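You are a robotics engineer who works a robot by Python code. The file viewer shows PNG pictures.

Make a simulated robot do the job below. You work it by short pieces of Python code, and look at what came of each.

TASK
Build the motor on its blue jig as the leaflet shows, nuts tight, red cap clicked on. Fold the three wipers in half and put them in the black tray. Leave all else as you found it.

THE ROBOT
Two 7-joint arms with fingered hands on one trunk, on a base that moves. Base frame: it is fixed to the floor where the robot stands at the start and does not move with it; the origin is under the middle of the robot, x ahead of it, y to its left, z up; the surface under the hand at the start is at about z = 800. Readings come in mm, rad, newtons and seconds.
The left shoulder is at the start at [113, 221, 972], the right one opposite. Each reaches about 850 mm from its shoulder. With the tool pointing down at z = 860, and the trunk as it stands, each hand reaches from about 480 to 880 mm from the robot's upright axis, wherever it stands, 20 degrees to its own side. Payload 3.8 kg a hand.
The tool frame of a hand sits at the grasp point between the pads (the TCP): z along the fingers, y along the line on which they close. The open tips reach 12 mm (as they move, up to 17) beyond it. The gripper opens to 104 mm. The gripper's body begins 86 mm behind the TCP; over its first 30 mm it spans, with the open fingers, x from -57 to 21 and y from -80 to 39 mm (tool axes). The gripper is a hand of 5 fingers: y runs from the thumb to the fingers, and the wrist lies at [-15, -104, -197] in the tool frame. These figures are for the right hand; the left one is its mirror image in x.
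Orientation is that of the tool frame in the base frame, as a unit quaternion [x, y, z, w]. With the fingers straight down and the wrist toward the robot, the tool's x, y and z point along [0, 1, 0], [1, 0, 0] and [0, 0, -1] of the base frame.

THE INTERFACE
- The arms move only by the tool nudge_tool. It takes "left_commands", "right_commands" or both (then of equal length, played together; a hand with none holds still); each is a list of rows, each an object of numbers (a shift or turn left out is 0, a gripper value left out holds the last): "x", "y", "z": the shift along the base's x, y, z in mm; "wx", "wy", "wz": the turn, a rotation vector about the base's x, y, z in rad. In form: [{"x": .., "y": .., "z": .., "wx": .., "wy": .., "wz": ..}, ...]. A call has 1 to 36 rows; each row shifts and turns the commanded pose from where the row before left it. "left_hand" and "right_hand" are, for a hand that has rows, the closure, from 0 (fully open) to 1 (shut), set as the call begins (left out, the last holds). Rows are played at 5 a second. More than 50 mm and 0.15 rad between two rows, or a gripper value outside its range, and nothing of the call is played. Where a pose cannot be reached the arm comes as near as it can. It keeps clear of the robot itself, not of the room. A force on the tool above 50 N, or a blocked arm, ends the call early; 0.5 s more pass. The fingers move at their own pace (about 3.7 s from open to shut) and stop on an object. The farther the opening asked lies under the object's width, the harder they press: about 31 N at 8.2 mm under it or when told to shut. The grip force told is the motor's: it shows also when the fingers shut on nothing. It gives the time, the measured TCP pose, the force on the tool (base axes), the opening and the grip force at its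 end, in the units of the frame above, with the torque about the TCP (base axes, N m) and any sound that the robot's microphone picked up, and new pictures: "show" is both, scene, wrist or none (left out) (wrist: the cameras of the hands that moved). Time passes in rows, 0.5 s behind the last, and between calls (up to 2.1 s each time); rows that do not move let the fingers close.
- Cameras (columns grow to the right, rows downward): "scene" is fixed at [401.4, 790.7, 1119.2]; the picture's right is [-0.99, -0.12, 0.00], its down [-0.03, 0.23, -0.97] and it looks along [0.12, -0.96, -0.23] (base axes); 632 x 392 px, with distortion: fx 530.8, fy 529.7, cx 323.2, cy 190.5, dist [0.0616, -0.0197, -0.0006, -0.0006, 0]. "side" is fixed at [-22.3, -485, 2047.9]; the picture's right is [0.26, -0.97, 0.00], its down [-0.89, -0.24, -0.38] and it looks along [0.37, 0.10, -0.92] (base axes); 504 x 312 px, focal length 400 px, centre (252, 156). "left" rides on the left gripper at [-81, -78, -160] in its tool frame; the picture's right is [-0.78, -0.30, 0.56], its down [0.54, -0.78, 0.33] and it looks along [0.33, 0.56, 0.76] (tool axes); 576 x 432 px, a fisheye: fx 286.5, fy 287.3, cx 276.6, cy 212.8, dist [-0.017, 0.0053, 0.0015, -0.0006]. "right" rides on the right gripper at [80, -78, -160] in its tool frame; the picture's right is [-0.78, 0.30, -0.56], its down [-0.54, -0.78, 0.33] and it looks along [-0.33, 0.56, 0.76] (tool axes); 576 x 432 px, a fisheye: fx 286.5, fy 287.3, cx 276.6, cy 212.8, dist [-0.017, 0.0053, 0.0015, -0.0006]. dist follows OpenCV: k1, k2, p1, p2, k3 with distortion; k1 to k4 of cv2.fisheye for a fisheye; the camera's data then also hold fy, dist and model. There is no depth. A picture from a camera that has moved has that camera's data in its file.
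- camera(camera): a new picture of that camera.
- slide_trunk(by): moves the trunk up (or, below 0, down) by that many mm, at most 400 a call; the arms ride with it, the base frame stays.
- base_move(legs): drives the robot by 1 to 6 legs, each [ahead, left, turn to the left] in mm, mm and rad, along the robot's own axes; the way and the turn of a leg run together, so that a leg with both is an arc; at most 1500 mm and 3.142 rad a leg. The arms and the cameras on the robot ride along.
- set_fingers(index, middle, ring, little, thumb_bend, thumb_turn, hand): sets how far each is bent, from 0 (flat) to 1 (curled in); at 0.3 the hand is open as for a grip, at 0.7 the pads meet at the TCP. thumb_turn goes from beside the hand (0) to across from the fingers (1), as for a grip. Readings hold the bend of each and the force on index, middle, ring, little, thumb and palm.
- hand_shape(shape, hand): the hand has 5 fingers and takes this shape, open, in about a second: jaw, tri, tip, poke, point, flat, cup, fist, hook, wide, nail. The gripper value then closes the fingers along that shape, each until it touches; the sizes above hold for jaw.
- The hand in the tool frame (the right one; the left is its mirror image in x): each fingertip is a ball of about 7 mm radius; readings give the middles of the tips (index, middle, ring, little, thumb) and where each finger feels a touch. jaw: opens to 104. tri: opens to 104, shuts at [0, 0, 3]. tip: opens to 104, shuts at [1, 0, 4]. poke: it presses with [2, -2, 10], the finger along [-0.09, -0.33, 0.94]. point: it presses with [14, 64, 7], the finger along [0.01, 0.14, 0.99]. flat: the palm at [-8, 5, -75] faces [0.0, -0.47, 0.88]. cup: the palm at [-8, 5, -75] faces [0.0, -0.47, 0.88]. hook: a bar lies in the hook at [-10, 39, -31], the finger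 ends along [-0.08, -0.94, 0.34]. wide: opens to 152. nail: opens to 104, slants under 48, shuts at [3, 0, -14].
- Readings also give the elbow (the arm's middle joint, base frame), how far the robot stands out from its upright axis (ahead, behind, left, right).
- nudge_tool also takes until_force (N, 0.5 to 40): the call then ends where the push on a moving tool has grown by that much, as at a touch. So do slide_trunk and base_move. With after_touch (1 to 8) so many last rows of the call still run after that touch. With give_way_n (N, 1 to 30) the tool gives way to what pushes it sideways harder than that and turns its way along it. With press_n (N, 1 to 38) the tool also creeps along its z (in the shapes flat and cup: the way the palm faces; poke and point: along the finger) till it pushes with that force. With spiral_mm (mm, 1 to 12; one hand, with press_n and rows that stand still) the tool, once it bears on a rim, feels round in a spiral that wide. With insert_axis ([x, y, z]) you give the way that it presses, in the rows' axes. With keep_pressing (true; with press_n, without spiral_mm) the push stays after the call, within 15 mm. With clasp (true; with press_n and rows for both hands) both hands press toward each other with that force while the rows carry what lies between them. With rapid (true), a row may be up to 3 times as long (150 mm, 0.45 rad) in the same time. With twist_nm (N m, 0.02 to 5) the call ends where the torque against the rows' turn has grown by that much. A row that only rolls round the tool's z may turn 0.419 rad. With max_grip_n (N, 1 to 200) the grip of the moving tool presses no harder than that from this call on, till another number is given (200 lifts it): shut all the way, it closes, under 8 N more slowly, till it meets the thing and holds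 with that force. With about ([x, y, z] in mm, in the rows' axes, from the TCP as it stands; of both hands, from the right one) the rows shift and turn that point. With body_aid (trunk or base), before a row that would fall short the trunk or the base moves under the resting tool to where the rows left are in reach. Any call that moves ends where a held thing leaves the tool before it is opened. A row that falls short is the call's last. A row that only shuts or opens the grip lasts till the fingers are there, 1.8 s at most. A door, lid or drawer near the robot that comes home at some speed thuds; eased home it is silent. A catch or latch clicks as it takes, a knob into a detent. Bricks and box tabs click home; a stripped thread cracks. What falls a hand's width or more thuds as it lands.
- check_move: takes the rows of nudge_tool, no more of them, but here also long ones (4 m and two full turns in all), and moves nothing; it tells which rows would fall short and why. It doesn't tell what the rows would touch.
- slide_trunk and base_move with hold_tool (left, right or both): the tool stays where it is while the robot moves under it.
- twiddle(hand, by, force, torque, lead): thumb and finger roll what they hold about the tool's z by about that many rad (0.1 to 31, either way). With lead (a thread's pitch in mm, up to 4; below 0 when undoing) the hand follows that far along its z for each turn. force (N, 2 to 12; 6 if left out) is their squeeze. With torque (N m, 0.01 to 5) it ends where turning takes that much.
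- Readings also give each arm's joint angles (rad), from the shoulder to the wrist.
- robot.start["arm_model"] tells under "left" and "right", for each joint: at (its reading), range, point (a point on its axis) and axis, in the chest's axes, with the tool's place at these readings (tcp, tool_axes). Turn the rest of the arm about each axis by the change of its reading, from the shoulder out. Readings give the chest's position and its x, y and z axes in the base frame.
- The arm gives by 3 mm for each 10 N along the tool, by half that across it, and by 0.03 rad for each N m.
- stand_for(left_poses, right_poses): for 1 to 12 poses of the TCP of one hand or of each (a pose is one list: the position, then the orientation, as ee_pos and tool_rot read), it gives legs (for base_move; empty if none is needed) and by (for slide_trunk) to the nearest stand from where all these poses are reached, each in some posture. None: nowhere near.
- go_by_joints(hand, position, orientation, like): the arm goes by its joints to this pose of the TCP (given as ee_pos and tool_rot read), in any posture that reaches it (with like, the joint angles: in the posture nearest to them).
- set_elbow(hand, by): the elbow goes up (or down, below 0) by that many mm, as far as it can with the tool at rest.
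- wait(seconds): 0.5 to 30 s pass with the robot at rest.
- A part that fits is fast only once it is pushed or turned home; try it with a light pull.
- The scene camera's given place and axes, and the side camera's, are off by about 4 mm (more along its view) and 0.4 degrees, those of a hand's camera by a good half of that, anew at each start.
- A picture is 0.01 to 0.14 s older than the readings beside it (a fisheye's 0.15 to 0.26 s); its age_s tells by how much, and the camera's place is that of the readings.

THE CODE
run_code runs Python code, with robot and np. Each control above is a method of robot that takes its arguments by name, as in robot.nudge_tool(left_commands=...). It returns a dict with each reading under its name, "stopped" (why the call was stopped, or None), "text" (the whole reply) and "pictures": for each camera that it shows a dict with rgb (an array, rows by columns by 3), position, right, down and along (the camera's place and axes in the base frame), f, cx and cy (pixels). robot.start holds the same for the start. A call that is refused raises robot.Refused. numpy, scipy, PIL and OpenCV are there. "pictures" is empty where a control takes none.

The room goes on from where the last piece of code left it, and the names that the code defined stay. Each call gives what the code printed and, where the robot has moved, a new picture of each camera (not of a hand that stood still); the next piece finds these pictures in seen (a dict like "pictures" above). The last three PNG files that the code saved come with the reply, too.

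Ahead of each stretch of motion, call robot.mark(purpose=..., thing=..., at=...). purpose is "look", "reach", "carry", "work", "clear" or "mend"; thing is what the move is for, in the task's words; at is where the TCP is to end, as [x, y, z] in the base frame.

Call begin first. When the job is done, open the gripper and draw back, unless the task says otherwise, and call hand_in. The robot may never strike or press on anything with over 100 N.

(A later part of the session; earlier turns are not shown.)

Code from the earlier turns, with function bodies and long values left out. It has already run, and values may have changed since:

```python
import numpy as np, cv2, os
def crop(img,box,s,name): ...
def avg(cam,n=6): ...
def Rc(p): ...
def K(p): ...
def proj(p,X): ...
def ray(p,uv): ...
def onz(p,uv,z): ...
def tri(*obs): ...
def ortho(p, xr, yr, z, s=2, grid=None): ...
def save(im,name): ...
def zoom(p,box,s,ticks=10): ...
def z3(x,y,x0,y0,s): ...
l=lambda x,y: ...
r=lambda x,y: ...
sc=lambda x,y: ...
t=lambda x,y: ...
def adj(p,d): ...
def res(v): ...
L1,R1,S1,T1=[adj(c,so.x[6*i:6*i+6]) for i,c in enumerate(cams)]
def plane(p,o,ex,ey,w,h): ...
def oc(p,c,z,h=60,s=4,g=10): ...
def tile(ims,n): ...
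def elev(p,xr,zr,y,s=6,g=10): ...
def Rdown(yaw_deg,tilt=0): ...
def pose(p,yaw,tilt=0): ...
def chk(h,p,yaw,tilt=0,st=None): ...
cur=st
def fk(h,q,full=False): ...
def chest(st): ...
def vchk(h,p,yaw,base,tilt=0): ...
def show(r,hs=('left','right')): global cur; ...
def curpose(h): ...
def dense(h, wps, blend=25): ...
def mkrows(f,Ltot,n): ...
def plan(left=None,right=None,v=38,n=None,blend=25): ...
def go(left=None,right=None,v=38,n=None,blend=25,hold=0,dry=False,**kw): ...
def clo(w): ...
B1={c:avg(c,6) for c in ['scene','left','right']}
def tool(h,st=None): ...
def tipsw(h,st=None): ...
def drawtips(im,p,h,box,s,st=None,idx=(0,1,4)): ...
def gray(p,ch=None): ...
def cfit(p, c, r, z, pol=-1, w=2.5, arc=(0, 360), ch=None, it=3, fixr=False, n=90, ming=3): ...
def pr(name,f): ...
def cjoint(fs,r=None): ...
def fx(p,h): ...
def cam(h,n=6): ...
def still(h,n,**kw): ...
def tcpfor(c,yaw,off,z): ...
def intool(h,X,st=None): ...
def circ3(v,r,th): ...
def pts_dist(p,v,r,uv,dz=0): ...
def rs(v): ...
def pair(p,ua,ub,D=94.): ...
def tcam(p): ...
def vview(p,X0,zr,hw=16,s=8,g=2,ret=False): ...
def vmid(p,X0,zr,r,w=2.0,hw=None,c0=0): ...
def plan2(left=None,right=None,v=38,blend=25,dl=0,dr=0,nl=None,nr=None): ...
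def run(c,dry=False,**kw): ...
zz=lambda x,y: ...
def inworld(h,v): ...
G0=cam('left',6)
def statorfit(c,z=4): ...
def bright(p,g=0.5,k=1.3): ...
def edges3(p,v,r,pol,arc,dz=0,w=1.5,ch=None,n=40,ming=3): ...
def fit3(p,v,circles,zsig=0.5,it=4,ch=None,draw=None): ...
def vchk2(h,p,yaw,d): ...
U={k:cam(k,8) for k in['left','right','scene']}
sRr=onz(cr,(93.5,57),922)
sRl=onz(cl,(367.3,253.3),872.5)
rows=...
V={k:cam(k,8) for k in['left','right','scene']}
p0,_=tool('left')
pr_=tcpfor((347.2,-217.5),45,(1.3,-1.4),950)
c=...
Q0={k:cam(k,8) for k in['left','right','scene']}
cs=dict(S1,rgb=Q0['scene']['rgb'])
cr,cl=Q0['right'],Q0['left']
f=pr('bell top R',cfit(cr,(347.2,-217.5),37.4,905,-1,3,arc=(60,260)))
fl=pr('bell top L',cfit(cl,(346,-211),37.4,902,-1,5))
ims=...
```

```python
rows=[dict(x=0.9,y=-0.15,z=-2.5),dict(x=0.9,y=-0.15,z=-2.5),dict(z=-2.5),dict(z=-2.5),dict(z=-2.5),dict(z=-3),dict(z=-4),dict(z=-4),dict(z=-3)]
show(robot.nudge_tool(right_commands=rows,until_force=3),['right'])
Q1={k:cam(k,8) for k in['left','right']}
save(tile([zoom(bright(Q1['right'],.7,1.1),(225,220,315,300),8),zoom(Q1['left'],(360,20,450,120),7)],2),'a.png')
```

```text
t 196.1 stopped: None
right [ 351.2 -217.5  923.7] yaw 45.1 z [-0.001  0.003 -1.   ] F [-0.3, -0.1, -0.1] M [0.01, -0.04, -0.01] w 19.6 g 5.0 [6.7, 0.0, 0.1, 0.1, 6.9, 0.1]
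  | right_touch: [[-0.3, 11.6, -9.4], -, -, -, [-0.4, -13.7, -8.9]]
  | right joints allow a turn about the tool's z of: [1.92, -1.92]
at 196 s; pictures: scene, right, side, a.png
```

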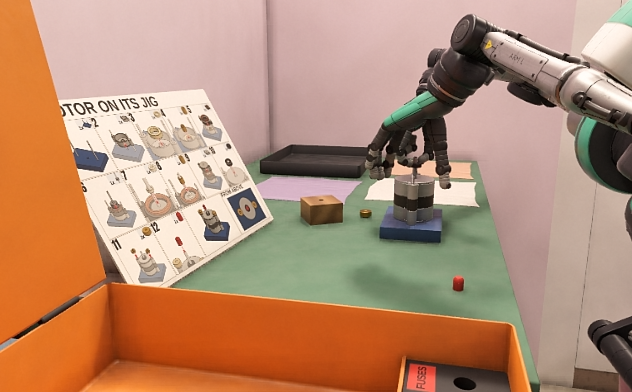

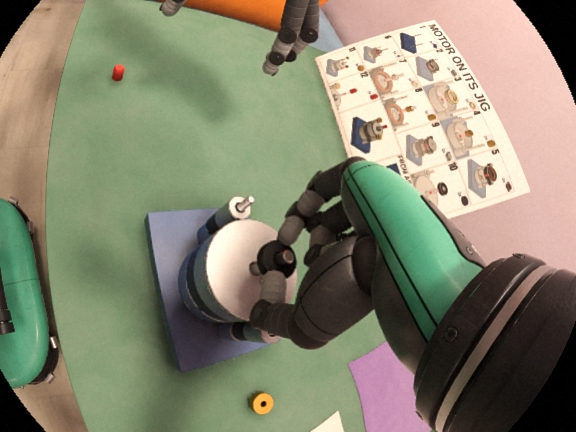

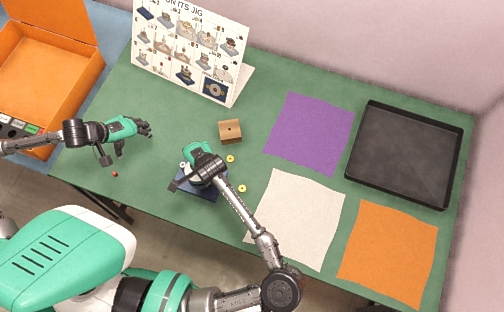

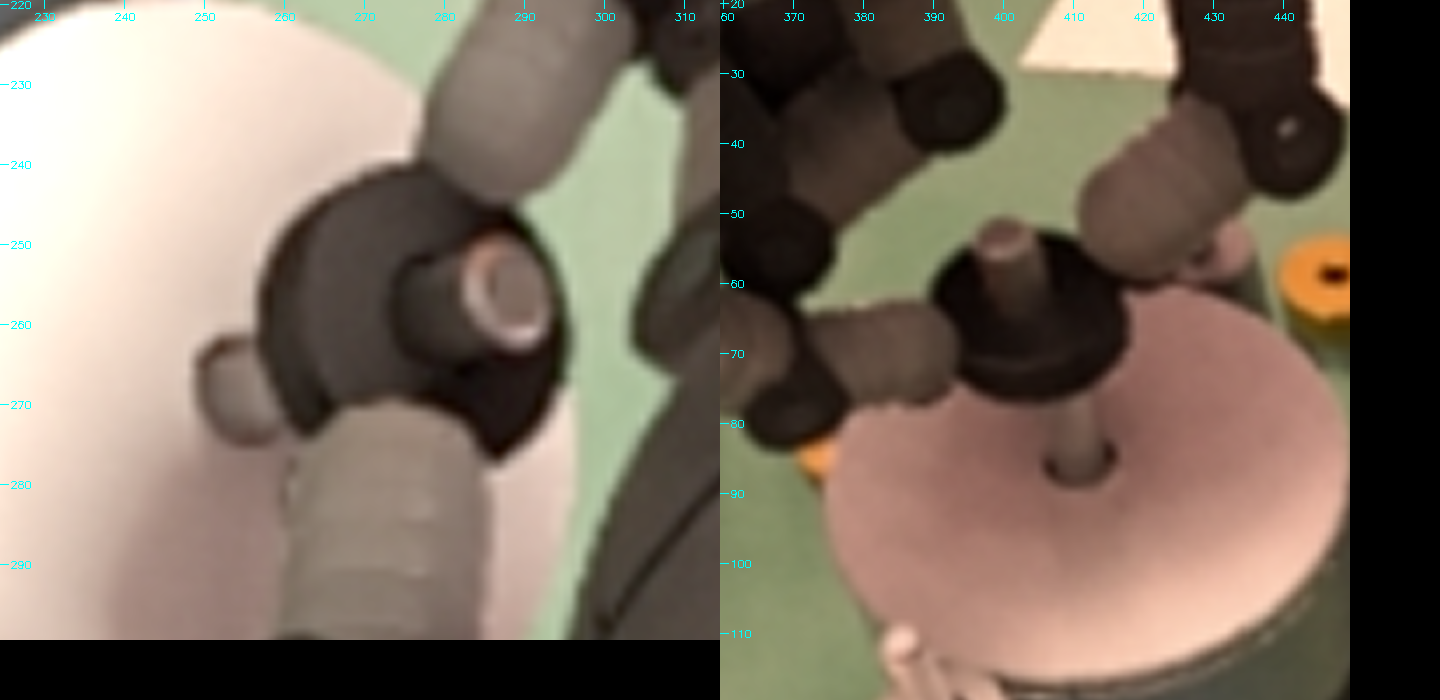

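```python
robot.mark(purpose='clear',thing='black ring of the motor',at=[351,-217.5,922])
show(robot.nudge_tool(right_commands=[dict(z=-2),dict(z=-1),dict(z=0),dict(z=0)],right_hand=clo(35)),['right'])
Q1={k:cam(k,8) for k in['left','right']}
save(tile([zoom(bright(Q1['right'],.7,1.1),(200,195,315,330),5),zoom(Q1['left'],(360,20,470,160),5)],2),'a.png')
cu=U['right']
nA=pr('nutA',cfit(cu,onz(cu,(185.5,154.5),816.5),12.5,816.5,-1,3,ch=(1,0,-1),arc=(-60,120))); nB=pr('nutB',cfit(cu,onz(cu,(112,233),816.5),12.5,816.5,-1,3,ch=(1,0,0)))
pr('nutA hole',cfit(cu,nA['c'],3.2,816.5,1,2)); pr('nutB hole',cfit(cu,nB['c'],3.2,816.5,1,2))
save(ortho(cu,(380,600),(-400,-180),845,3.5,10),'b.png')
```

```text
t 197.4 stopped: None
right [ 351.4 -217.4  920.9] yaw 45.1 z [-0.001  0.003 -1.   ] F [-0.1, -0.1, 0.2] M [0.0, -0.01, 0.0] w 35.8 g 0.0 [0.0, 0.0, 0.1, 0.1, 0.1, 0.0]
  | left_mean force: [-0.27, 0.62, 0.28]
  | right_mean force: [-0.04, -0.06, 0.08]
  | right joints allow a turn about the tool's z of: [1.92, -1.92]
nutA (array([ 441.55, -289.42,  816.5 ]), 'r 12.62 rms 0.12 n 90')
nutB (array([ 352.31, -355.41,  816.5 ]), 'r 12.23 rms 0.09 n 90')
nutA hole (array([ 441.69, -289.45,  816.5 ]), 'r 3.36 rms 0.16 n 77')
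nutB hole (array([ 352.35, -355.37,  816.5 ]), 'r 3.53 rms 0.10 n 90')
at 197 s; pictures: scene, right, side, a.png, b.png
```

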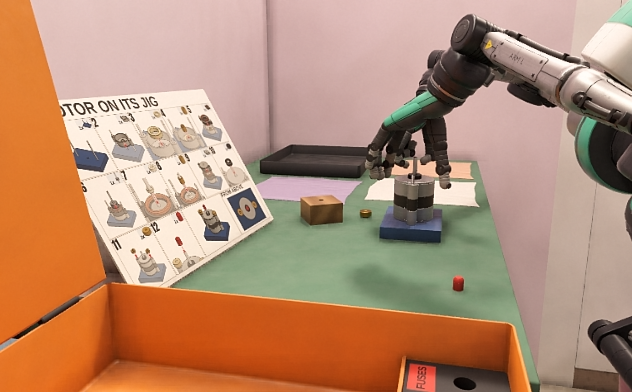

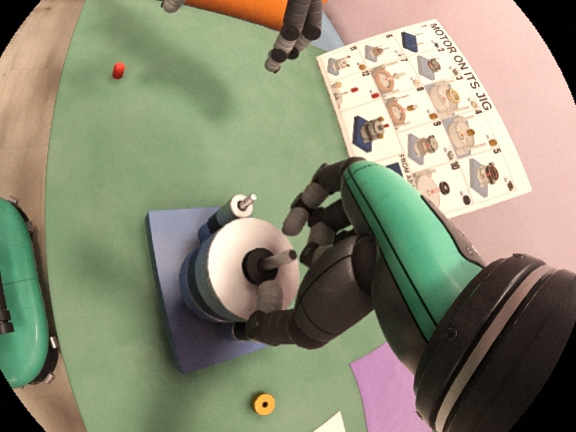

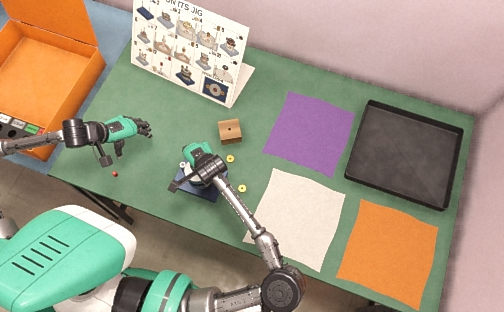

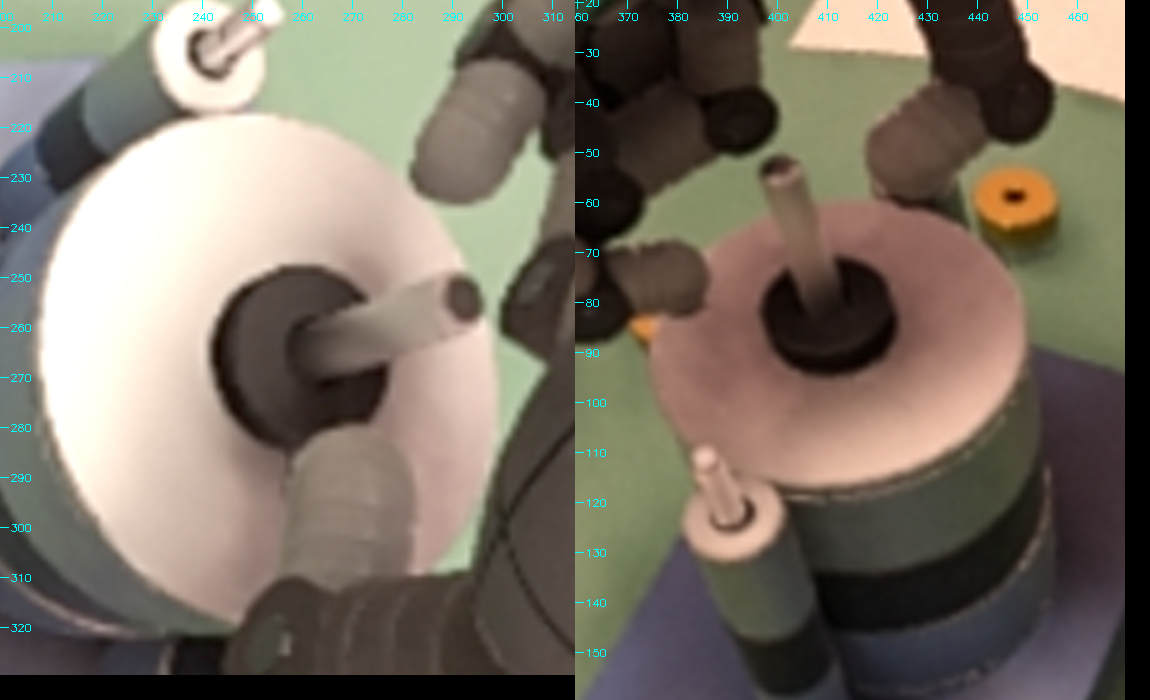

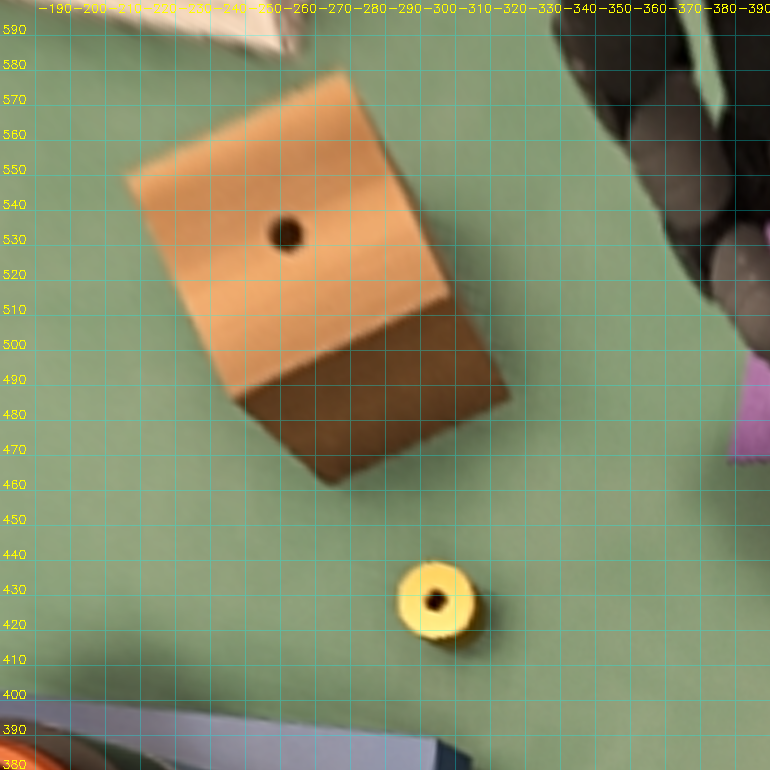

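```python
print(proj(S1,B1['right']['position']+[-2,7,0]), proj(S1,B1['right']['position']+[-2,7,-20]))
p=tcpfor(nA['c'],-6,(0.6,-0.6),875)
robot.mark(purpose='reach',thing='first nut of the motor',at=[p[0],p[1],816])
p0,_=tool('right')
go(right=[((p0[0],p0[1],965),None),((p[0]-15,p[1]+8,950),10),((p[0],p[1],905),-6),(p,None)],v=36,blend=15)
show(robot.hand_shape(shape='tip',hand='right'),['right'])
cr=cam('right',8); n1=pr('nutA hole',cfit(cr,nA['c'],3.3,816,1,2.5)); pr('nutA',cfit(cr,nA['c'],12.5,816,-1,2.5,ch=(1,0,0)))
```

```text
[[280.68571243 113.40029144]] [[280.9063824  123.20452121]]
t 200.7 stopped: None
right [ 441.  -290.1  874.2] yaw -6.0 z [-0.007 -0.001 -1.   ] F [-0.5, 0.0, 0.1] M [0.0, -0.07, 0.0] w 35.8 g 0.1 [0.0, 0.1, 0.1, 0.1, 0.1, 0.0]
  | right joints allow a turn about the tool's z of: [1.222, -2.269]
t 201.6 stopped: None
right [ 441.3 -290.1  874.7] yaw -5.9 z [-0.004 -0.001 -1.   ] F [-0.2, -0.2, 0.2] M [0.02, -0.02, 0.01] w 91.2 g 0.0 [0.0, 0.0, 0.1, 0.0, 0.1, 0.0]
nutA hole (array([ 443.51, -292.56,  816.  ]), 'r 3.42 rms 0.10 n 90')
nutA (array([ 443.53, -292.54,  816.  ]), 'r 12.31 rms 0.21 n 89')
at 202 s; pictures: scene, right, side
```

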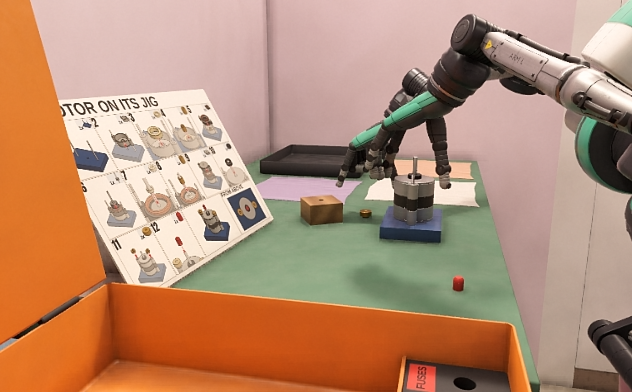

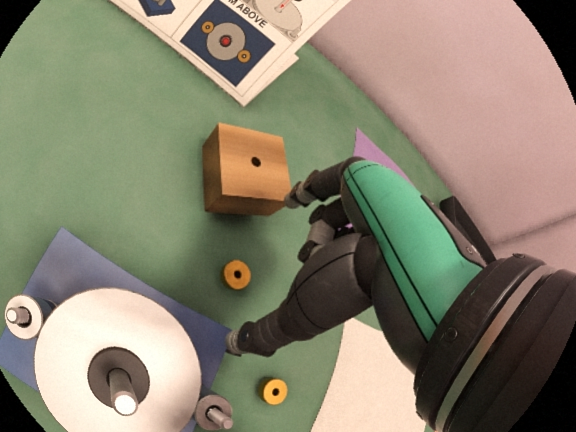

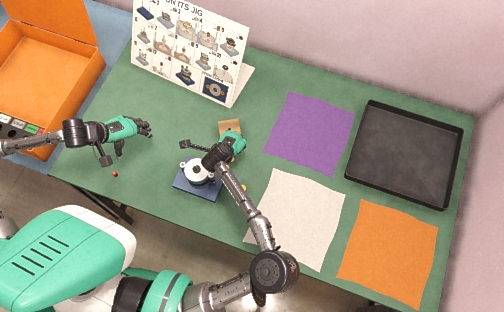

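```python
p=tcpfor(n1['c'],-6,(0.7,-0.6),817)
p0,_=tool('right'); d=p-p0
zs=np.array([1,2,2,3,3,4,5,6,7,8,7,5,3,2.]); zs*=d[2]/zs.sum()
rows=[dict(x=d[0]/8*(i<8),y=d[1]/8*(i<8),z=z) for i,z in enumerate(zs)]
run({'right_commands':rows},right_hand=clo(36))
N3=cam('right',8); n2=pr('nutA hole',cfit(N3,n1['c'],3.3,815.5,1,2.5)); pr('nutA',cfit(N3,n1['c'],12.5,815.5,-1,2.5,ch=(1,0,0))); print(cjoint([n1,n2]),intool('right',n2['c']),cur['right_fingertips'])
save(zoom(N3,(230,215,320,315),7),'a.png')
```

```text
t 204.9 stopped: None
right [ 443.4 -293.6  816.6] yaw -5.9 z [-0.006 -0.003 -1.   ] F [-0.3, -0.1, -0.1] M [0.01, -0.05, 0.0] w 34.9 g 0.2 [0.0, 0.1, 0.0, 0.1, 0.0, 0.1]
  | right joints allow a turn about the tool's z of: [1.396, -2.269]
nutA hole (array([ 442.13, -291.95,  815.5 ]), 'r 3.20 rms 0.14 n 82')
nutA (array([ 442.26, -291.97,  815.5 ]), 'r 12.68 rms 0.16 n 80')
(array([ 446.73, -297.02,  805.62,    3.56]), np.float64(0.29)) [ 1.52 -1.43  1.1 ] [[0.7, 25.4, 4.2], [-8.5, -3.6, -47.1], [-24.9, -7.2, -54.7], [-37.2, -8.6, -62.0], [0.1, -25.4, 3.1]]
at 205 s; pictures: scene, right, side, a.png
```

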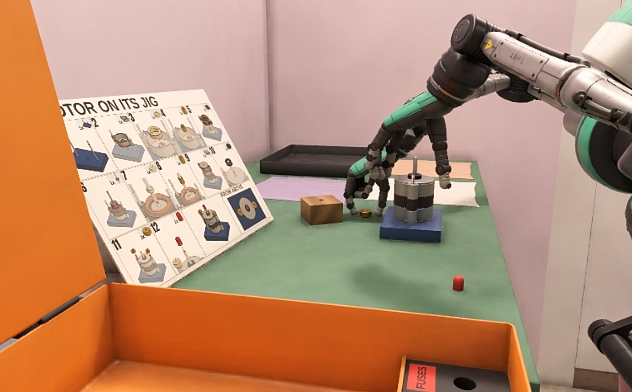

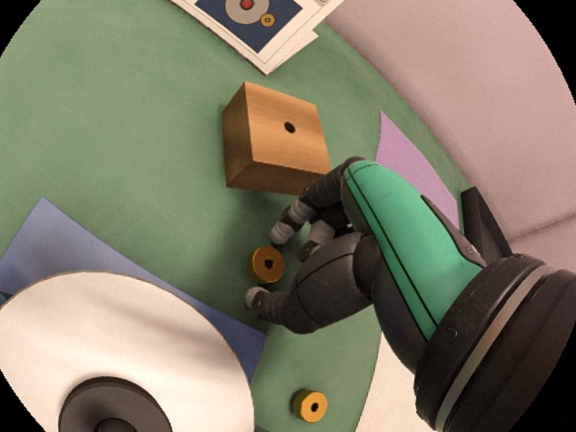

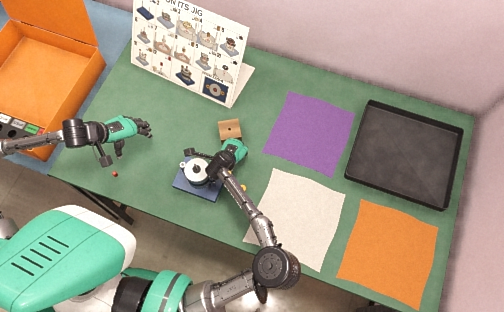

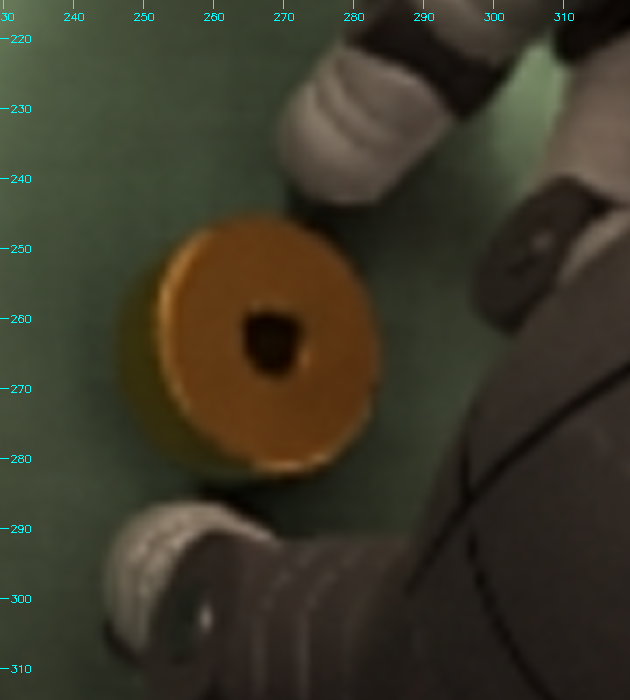

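```python
show(robot.nudge_tool(right_commands=[dict(z=-1.2)]*4,until_force=1.2),['right'])
N3=cam('right',8); q=tcam(N3)
for z in(-3,-1,1): pr('hole',cfit(q,(0,1),3.3,z,1,2.5))
cs=dict(S1,rgb=avg('scene',8)['rgb'])
save(elev(cs,(400,490),(795,850),-285,10),'a.png')
```

```text
t 206.4 stopped: stopped in row 4 (right hand): the force on the tool changed by as much as was asked; the commanded pose now lies on the row's line, as far along as the tool got
right [ 443.9 -293.4  815. ] yaw -5.9 z [-0.004 -0.004 -1.   ] F [-1.1, 0.3, 1.7] M [-0.01, -0.13, 0.0] w 36.2 g 0.0 [2.1, 0.0, 0.0, 0.0, 0.0, 0.0]
  | right_touch: [[3.2, 27.2, 12.4], -, -, -, -]
  | right joints allow a turn about the tool's z of: [1.396, -2.269]
  | stopped in row 4 (right hand): the force on the tool changed by as much as was asked; the commanded pose now lies on the row's line, as far along as the tool got
hole (array([ 1.05, -1.32, -3.  ]), 'r 3.38 rms 0.15 n 90')
hole (array([ 0.06, -0.33, -1.  ]), 'r 3.34 rms 0.15 n 90')
hole (array([-0.94,  0.66,  1.  ]), 'r 3.30 rms 0.14 n 90')
at 206 s; pictures: scene, side, a.png
```

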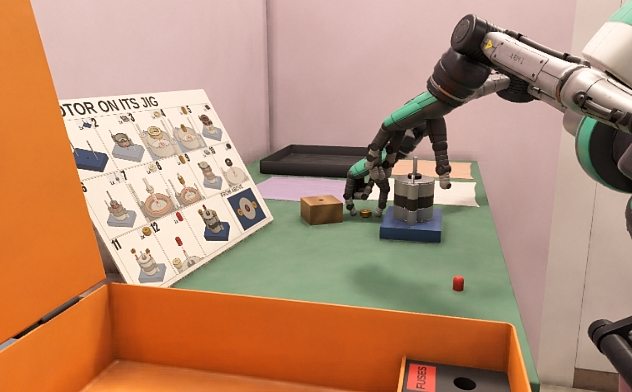

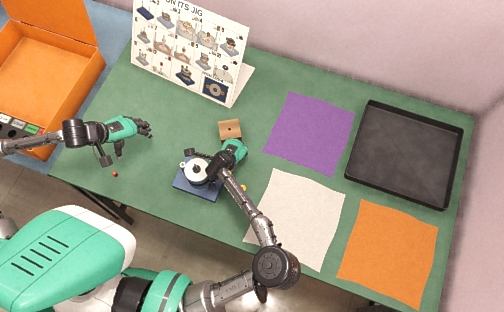

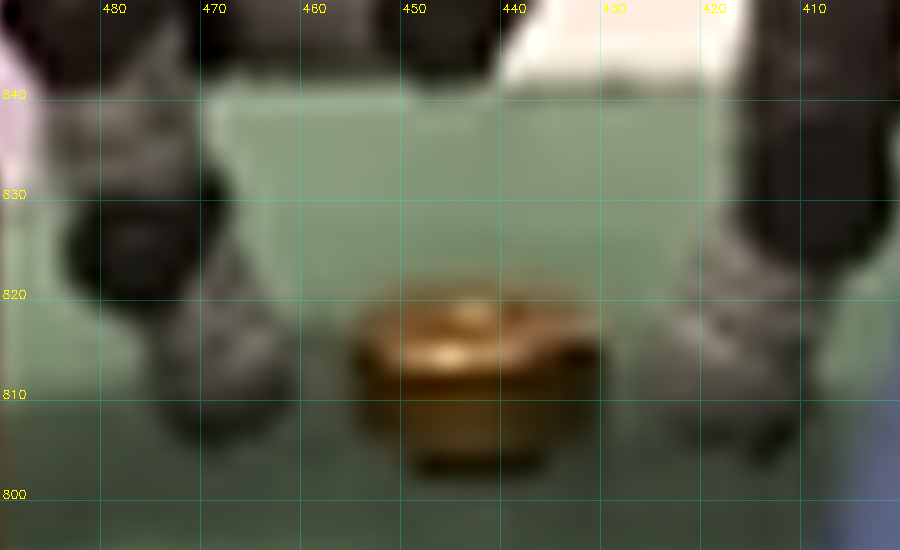

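```python
show(robot.nudge_tool(right_commands=[dict(z=0.5),dict(x=0),dict(x=0),dict(x=0)],right_hand=1,max_grip_n=7),['right']); print(cur['right_fingertips'])
N4=cam('right',8); f=pr('hole',cfit(tcam(N4),(0,0.5),3.3,-0.3,1,2.5))
sL=np.array([353.5,-171.0]); p=tcpfor(sL,-6,(f['c'][1],f['c'][0]),941)
robot.mark(purpose='carry',thing='first nut of the motor',at=p.tolist())
p0,_=tool('right')
go(right=[((p0[0],p0[1],900),None),((420,-240,975),-6),((p[0],p[1],975),-6),(p,None)],v=34,blend=15,dry=True)
```

```text
t 208.5 stopped: None
right [ 443.5 -293.4  815.2] yaw -5.9 z [-0.006 -0.003 -1.   ] F [-0.1, 0.6, 0.8] M [0.0, -0.06, 0.0] w 18.0 g 6.8 [8.6, 0.0, 0.0, 0.0, 7.3, 0.0]
  | left_mean force: [-0.25, 0.48, 0.26]
  | right_mean force: [0.04, 0.22, 0.97]
  | right_touch: [[0.1, 12.1, 6.4], -, -, -, [0.0, -13.0, 3.2]]
  | right joints allow a turn about the tool's z of: [1.396, -2.269]
[[0.0, 15.7, 3.3], [-7.8, -1.8, -57.0], [-24.5, -6.8, -63.5], [-36.3, -5.7, -69.7], [-0.4, -19.5, 3.6]]
hole (array([-1.06,  0.71, -0.3 ]), 'r 3.29 rms 0.12 n 90')
CHECK every row is in reach
right fingertips at the last pose, as now bent (base frame): [[371.0, -174.0, 936.0], [351.0, -179.0, 997.0], [346.0, -196.0, 1004.0], [345.0, -208.0, 1010.0], [336.0, -170.0, 937.0]]
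at 208 s; pictures: scene, right, side
```

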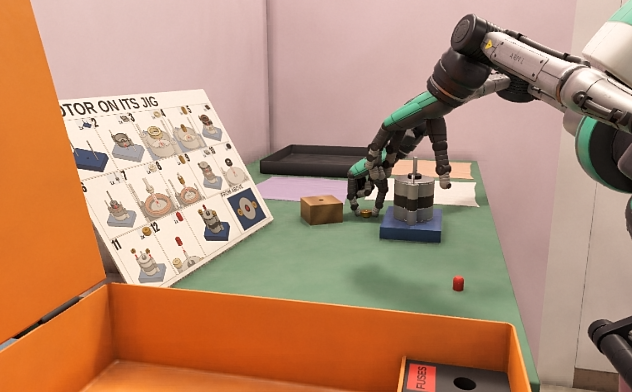

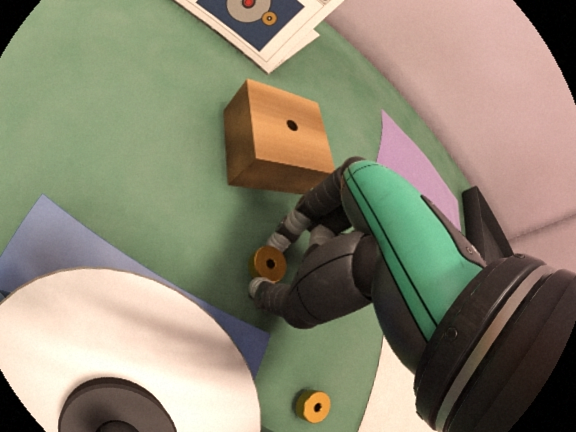

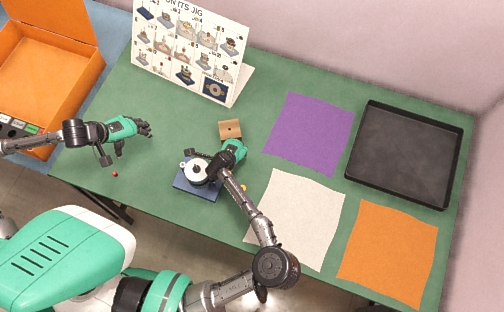

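```python
cl=Q1['left']
capL=tri((cl,(355,380.5)),(G0,(445.5,179)) ); print(capL)
save(tile([zoom(cl,(335,360,380,400),10),zoom(G0,(425,160,470,210),10)],2),'a.png')
p=tcpfor(sL,0,(f['c'][1],f['c'][0]),941)
pc=tcpfor(capL[0],-50,(-0.5,-0.5),872)
c=plan2(right=[((p0[0],p0[1],900),None),((420,-240,975),-3),((p[0],p[1],975),0),(p,None)],left=[((310,50,920),-48),(pc,-50)],v=34,blend=15)
run(c)
Z0={k:cam(k,8) for k in['left','right','scene']}
cs=dict(S1,rgb=Z0['scene']['rgb']); cr=Z0['right']
pr('hole',cfit(tcam(cr),(-1,0.7),3.3,-0.3,1,2.5))
e=pr('ear',cfit(cr,sL,9,905,-1,4,arc=(60,250)))
save(np.hstack([vview(bright(cr,.8,1.05),sL,(895,965),20,11),vview(bright(cs,.8,1.05),(352.7,-165.3),(895,965),32,11)]),'b.png')
```

```text
(array([292.4,  65.5, 816.5]), [[1.1, 0.2], [-1.5, -1.0]])
t 211.6 stopped: None
left [293.3  65.1 872. ] yaw -50.0 z [ 0.001  0.003 -1.   ] F [-0.4, 0.1, 0.4] M [-0.01, -0.05, 0.04] w 92.5 g 0.0 [0.0, 0.0, 0.0, 0.0, 0.0, 0.0]
right [ 355.  -171.6  940.3] yaw -0.2 z [ 0.001 -0.004 -1.   ] F [0.0, 0.2, -0.6] M [-0.02, -0.01, 0.0] w 17.9 g 6.8 [7.2, 0.1, 0.1, 0.0, 7.0, 0.0]
  | right_touch: [[0.5, 10.5, 3.3], -, -, -, [0.1, -12.4, 2.8]]
  | left joints allow a turn about the tool's z of: [3.142, -3.142]
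  | right joints allow a turn about the tool's z of: [0.698, -2.269]
hole (array([-1.02,  0.89, -0.3 ]), 'r 3.38 rms 0.16 n 82')
ear (array([ 354.08, -169.19,  905.  ]), 'r 9.20 rms 0.11 n 84')
at 212 s; pictures: scene, right, left, side, a.png, b.png
```

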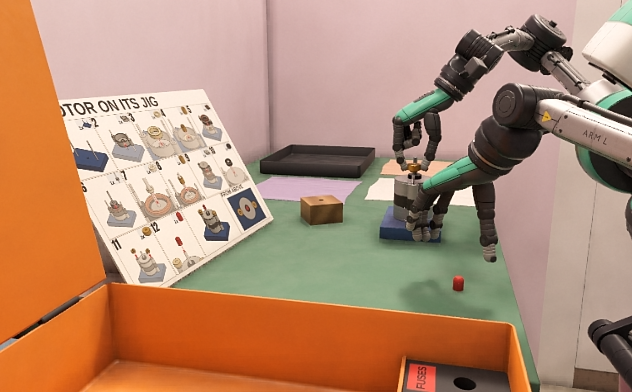

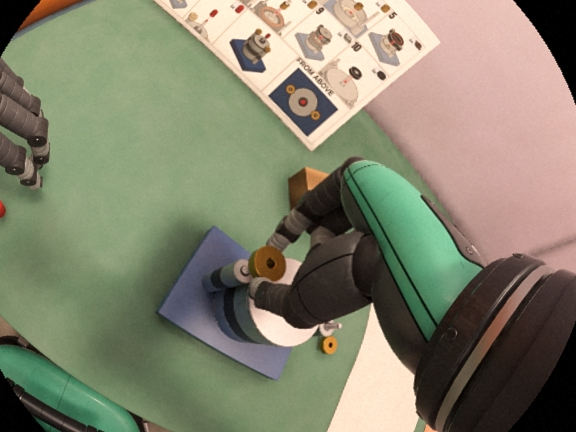

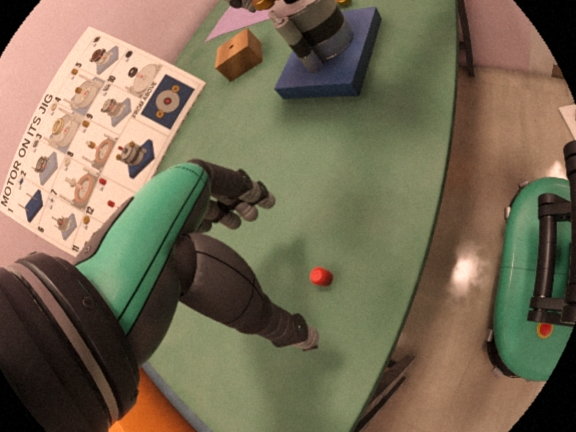

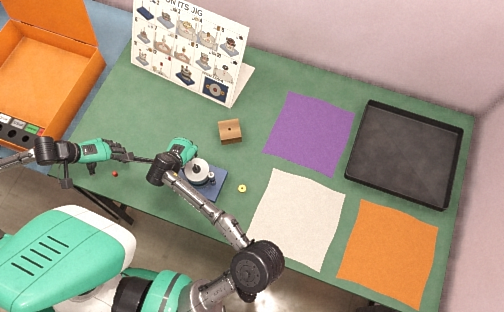

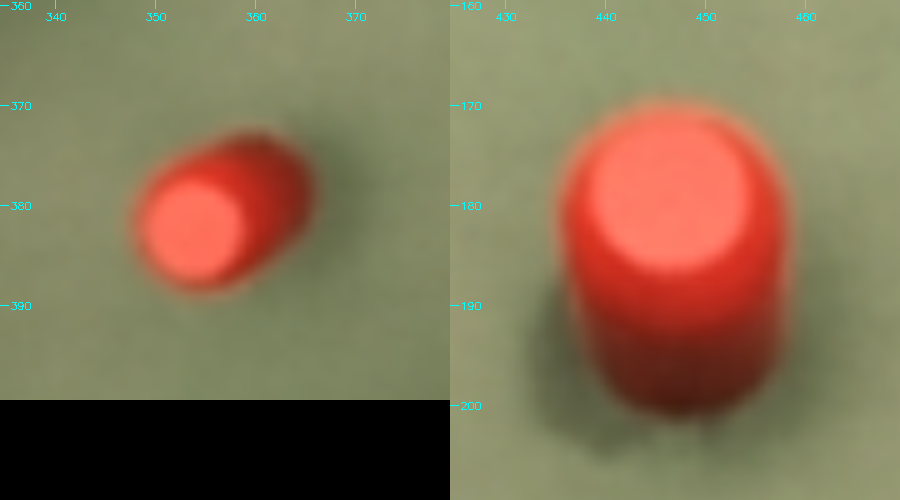

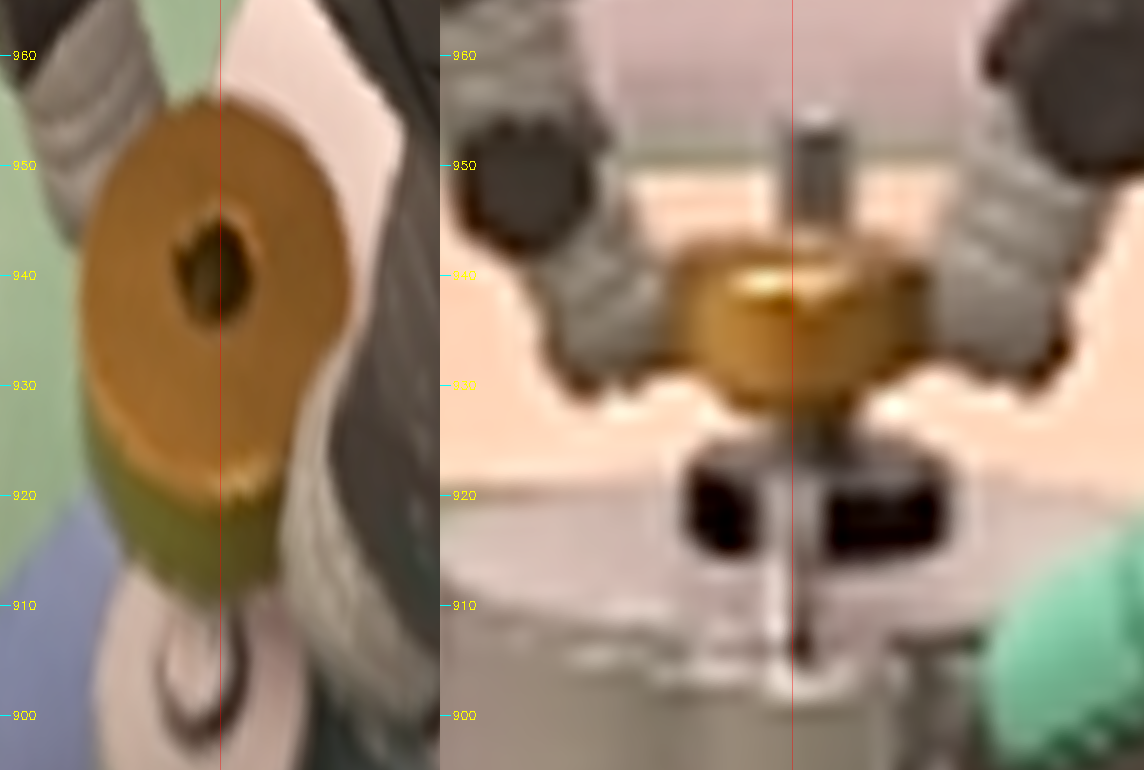

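```python
rows=[dict(x=0.4,y=0.6,z=-1.5),dict(x=0.35,y=0.6,z=-1.5)]+[dict(z=-1.5)]*8
show(robot.nudge_tool(right_commands=rows,until_force=2),['right'])
def lookstud(s0,sscene,name='b.png',zr=(895,955)):
    cr=cam('right',8); cs=dict(S1,rgb=avg('scene',10)['rgb'])
    save(np.hstack([zoom(bright(cr,.8,1.05),(225,225,305,305),8.25)[:660],vview(bright(cs,.8,1.05),sscene,zr,32,11)[:660]]),name); return cr,cs
cr,cs=lookstud(sL,(352.7,-165.3))
```

```text
t 214.1 stopped: None
right [ 355.9 -170.8  925.9] yaw -0.2 z [ 0.003 -0.003 -1.   ] F [-0.2, 0.0, -0.3] M [0.0, -0.03, 0.01] w 17.8 g 7.3 [6.9, 0.0, 0.0, 0.0, 6.9, 0.0]
  | right_touch: [[-0.3, 11.8, 4.2], -, -, -, [-0.1, -12.9, 2.5]]
  | right joints allow a turn about the tool's z of: [0.698, -2.269]
at 214 s; pictures: scene, right, side, b.png
```

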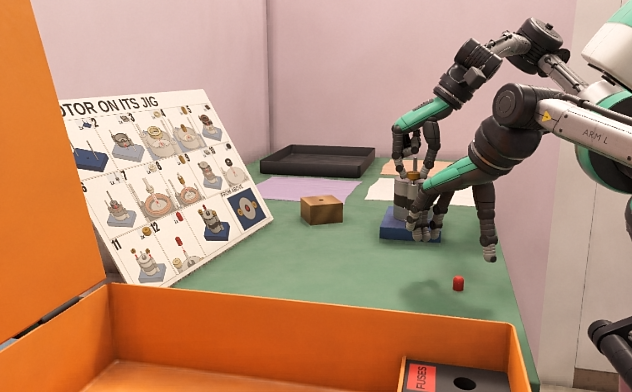

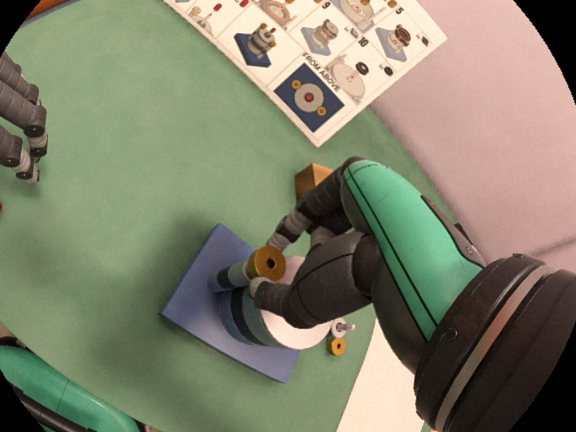

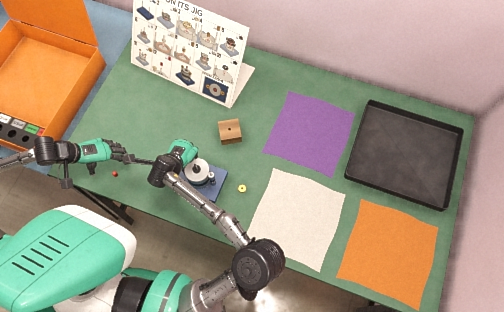

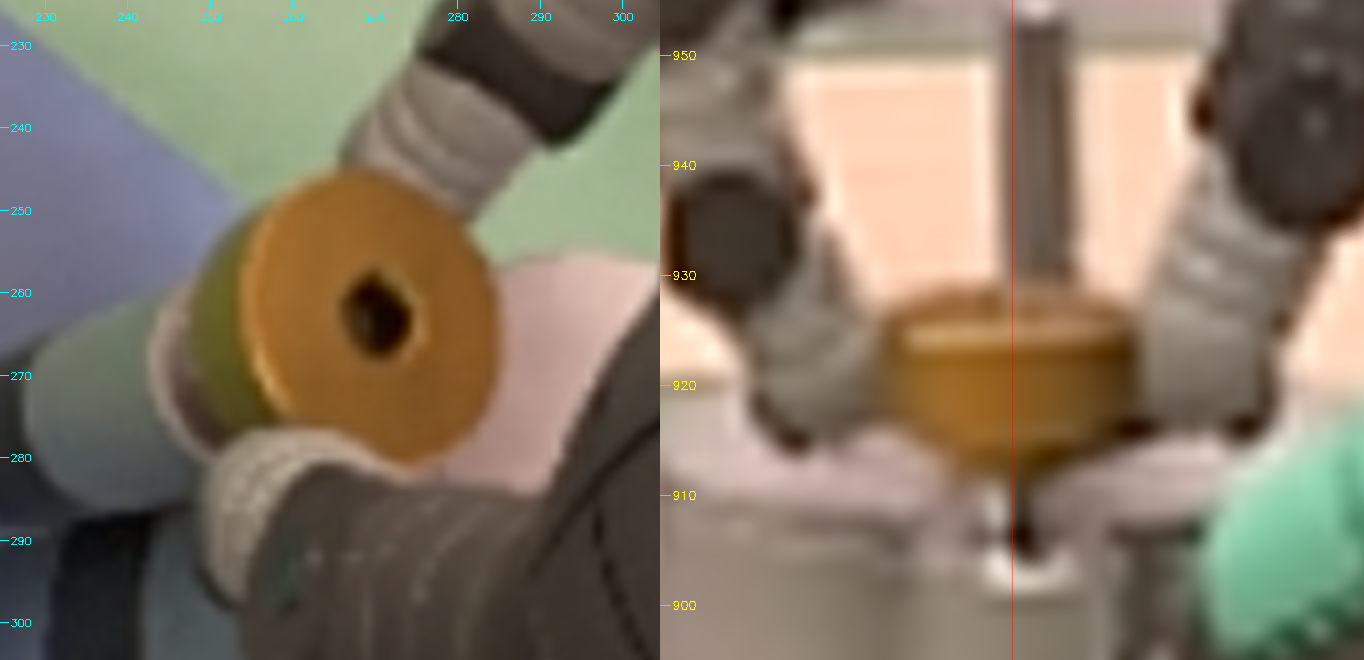

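```python
show(robot.nudge_tool(right_commands=[dict(z=-1.2)]*8,until_force=2),['right'])
cr,cs=lookstud(sL,(352.7,-165.3))
```

```text
t 215.5 stopped: stopped in row 5 (right hand): the force on the tool changed by as much as was asked; the commanded pose now lies on the row's line, as far along as the tool got
right [ 355.9 -171.   922.9] yaw -0.2 z [ 0.001 -0.004 -1.   ] F [-0.4, -0.9, -0.2] M [0.0, -0.05, 0.0] w 15.8 g 7.1 [7.2, 0.0, 0.0, 0.0, 7.1, 0.1]
  | right_touch: [[-0.2, 11.0, 4.0], -, -, -, [0.0, -13.1, 3.1]]
  | right joints allow a turn about the tool's z of: [0.698, -2.269]
  | stopped in row 5 (right hand): the force on the tool changed by as much as was asked; the commanded pose now lies on the row's line, as far along as the tool got
at 216 s; pictures: scene, side, b.png
```

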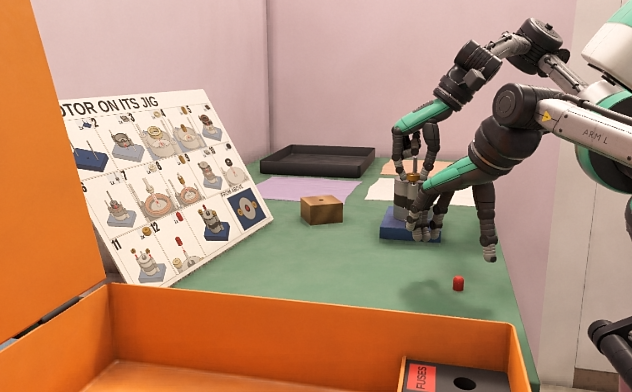

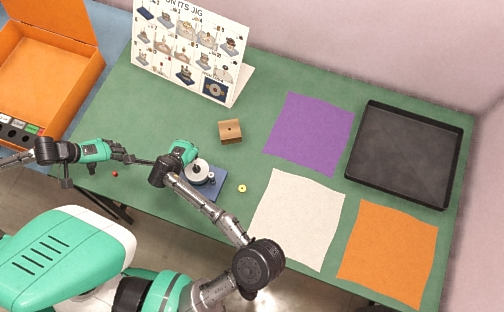

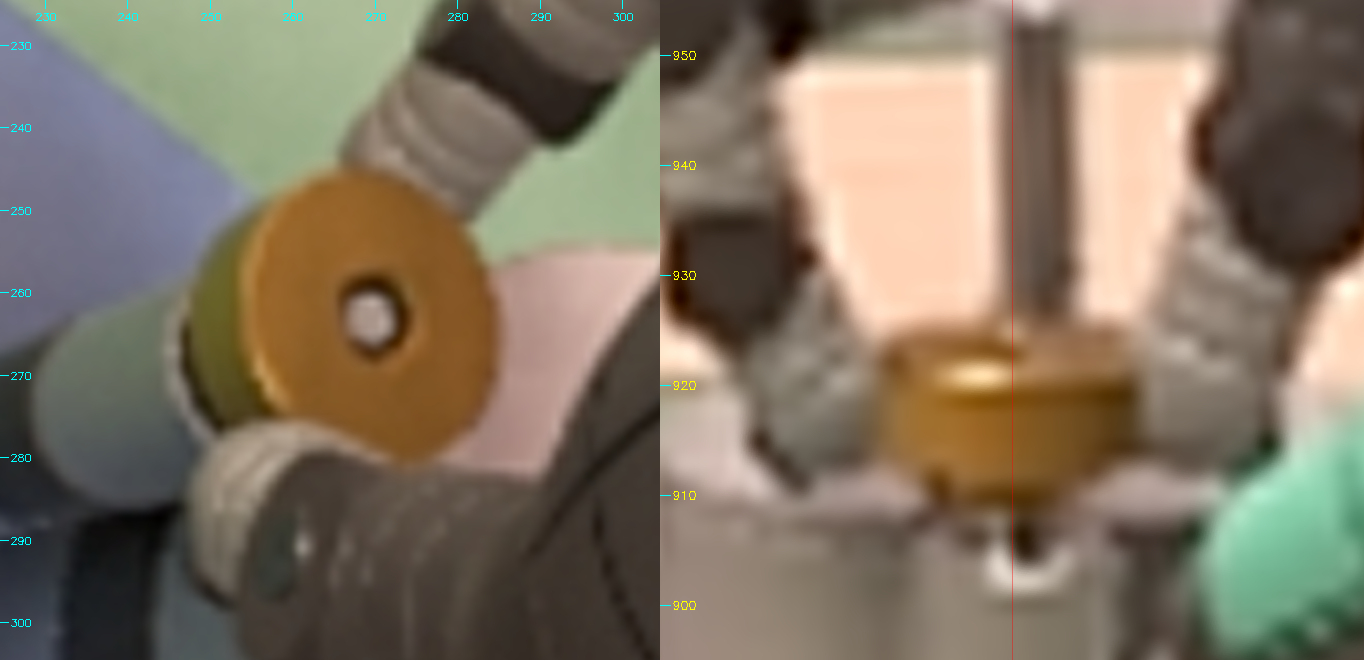

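```python
robot.mark(purpose='work',thing='first nut of the motor',at=[355.9,-171,917])
def nutz(cr,s):
    # height of the nut's top from where its middle shows along the stud's axis
    f=cfit(cr,s,12.5,nutz.z,-1,3,ch=(1,0,-1),arc=(-60,60)); return f
def topfit(cr,z):
    q=cr; f=cfit(q,tool('right')[0][:2]+[-1,0.5],12.5,z,-1,3.5,ch=(1,0,-1),arc=(-130,0),fixr=True); return f
T0=cr; print(topfit(T0,922.6)['c'])
r=show(robot.twiddle(hand='right',by=12.6,lead=1.0,force=6),['right']); print(cur['right_fingertips'])
cr,cs=lookstud(sL,(352.7,-165.3)); print(topfit(cr,920.6)['c'])
```

```text
[ 355.35244641 -169.96564987  922.6       ]
t 251.5 stopped: None
right [ 356.  -170.5  921.5] yaw -0.2 z [ 0.003 -0.003 -1.   ] F [0.0, -0.1, -0.2] M [0.01, -0.02, 0.0] w 22.6 g 0.2 [0.0, 0.0, 0.0, 0.1, 0.0, 0.1]
  | fingers rolled: 12.619
  | strokes: 18
[[7.4, 20.2, 3.9], [-8.0, -2.3, -51.2], [-24.9, -6.0, -58.9], [-37.7, -7.0, -65.2], [-5.5, -21.0, 4.6]]
[ 354.84662493 -169.58320985  920.6       ]
at 252 s; pictures: scene, right, side, b.png
```

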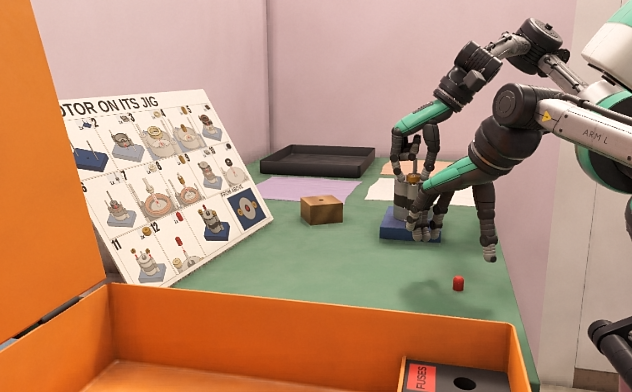

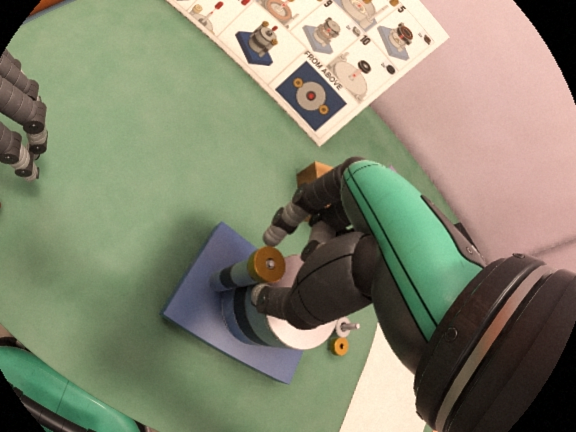

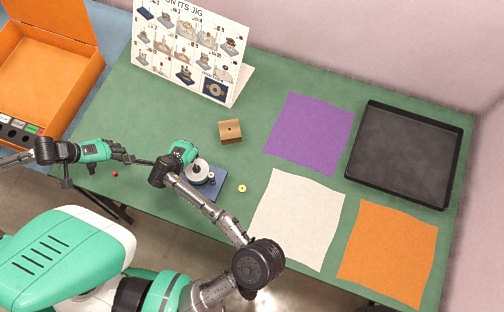

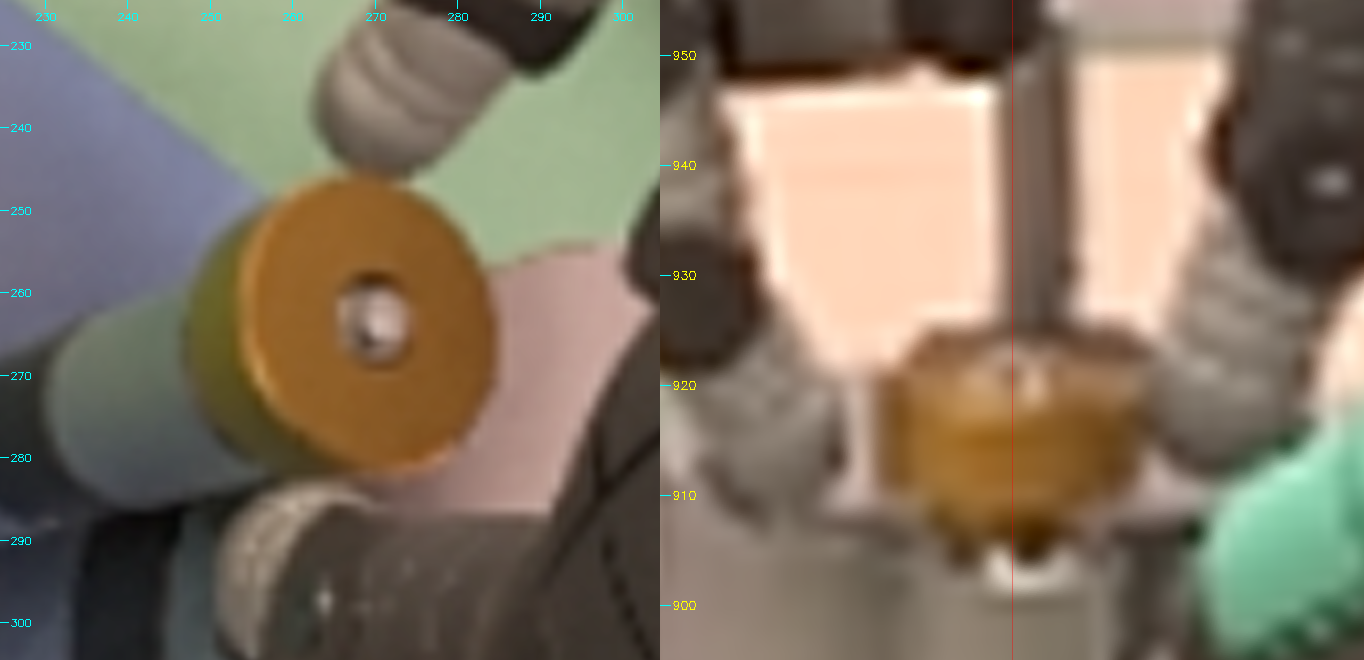

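```python
jig0=cam('scene',8)
show(robot.nudge_tool(right_commands=[dict(z=-1.5,x=-0.3)]),['right'])
r=show(robot.twiddle(hand='right',by=20,lead=1.4,force=8,torque=0.35),['right']); print(cur['right_fingertips'])
cr,cs=lookstud(sL,(352.7,-165.3)); print(topfit(cr,917.5)['c'])
```

```text
t 252.3 stopped: None
right [ 355.4 -170.7  919.7] yaw -0.2 z [ 0.003 -0.003 -1.   ] F [-0.1, 0.2, -0.1] M [-0.01, -0.03, -0.01] w 28.6 g 0.1 [0.1, 0.0, 0.1, 0.0, 0.0, 0.0]
  | right joints allow a turn about the tool's z of: [0.698, -2.443]
t 313.8 stopped: None
right [ 355.5 -170.4  915.7] yaw -0.2 z [ 0.003 -0.003 -1.   ] F [-0.2, 0.0, -0.1] M [0.01, -0.04, -0.01] w 29.6 g 0.1 [0.0, 0.0, 0.0, 0.0, 0.0, 0.0]
  | left_mean force: [-0.36, 0.21, 0.2]
  | right_mean force: [0.77, -0.08, 0.06]
  | fingers rolled: 18.972
  | strokes: 30
[[-0.2, 20.6, 3.9], [-8.1, -3.0, -51.2], [-25.0, -6.9, -57.7], [-37.3, -6.6, -64.3], [-0.9, -23.0, 1.7]]
[ 355.8487104  -170.78326107  917.5       ]
at 314 s; pictures: scene, right, side, b.png
```

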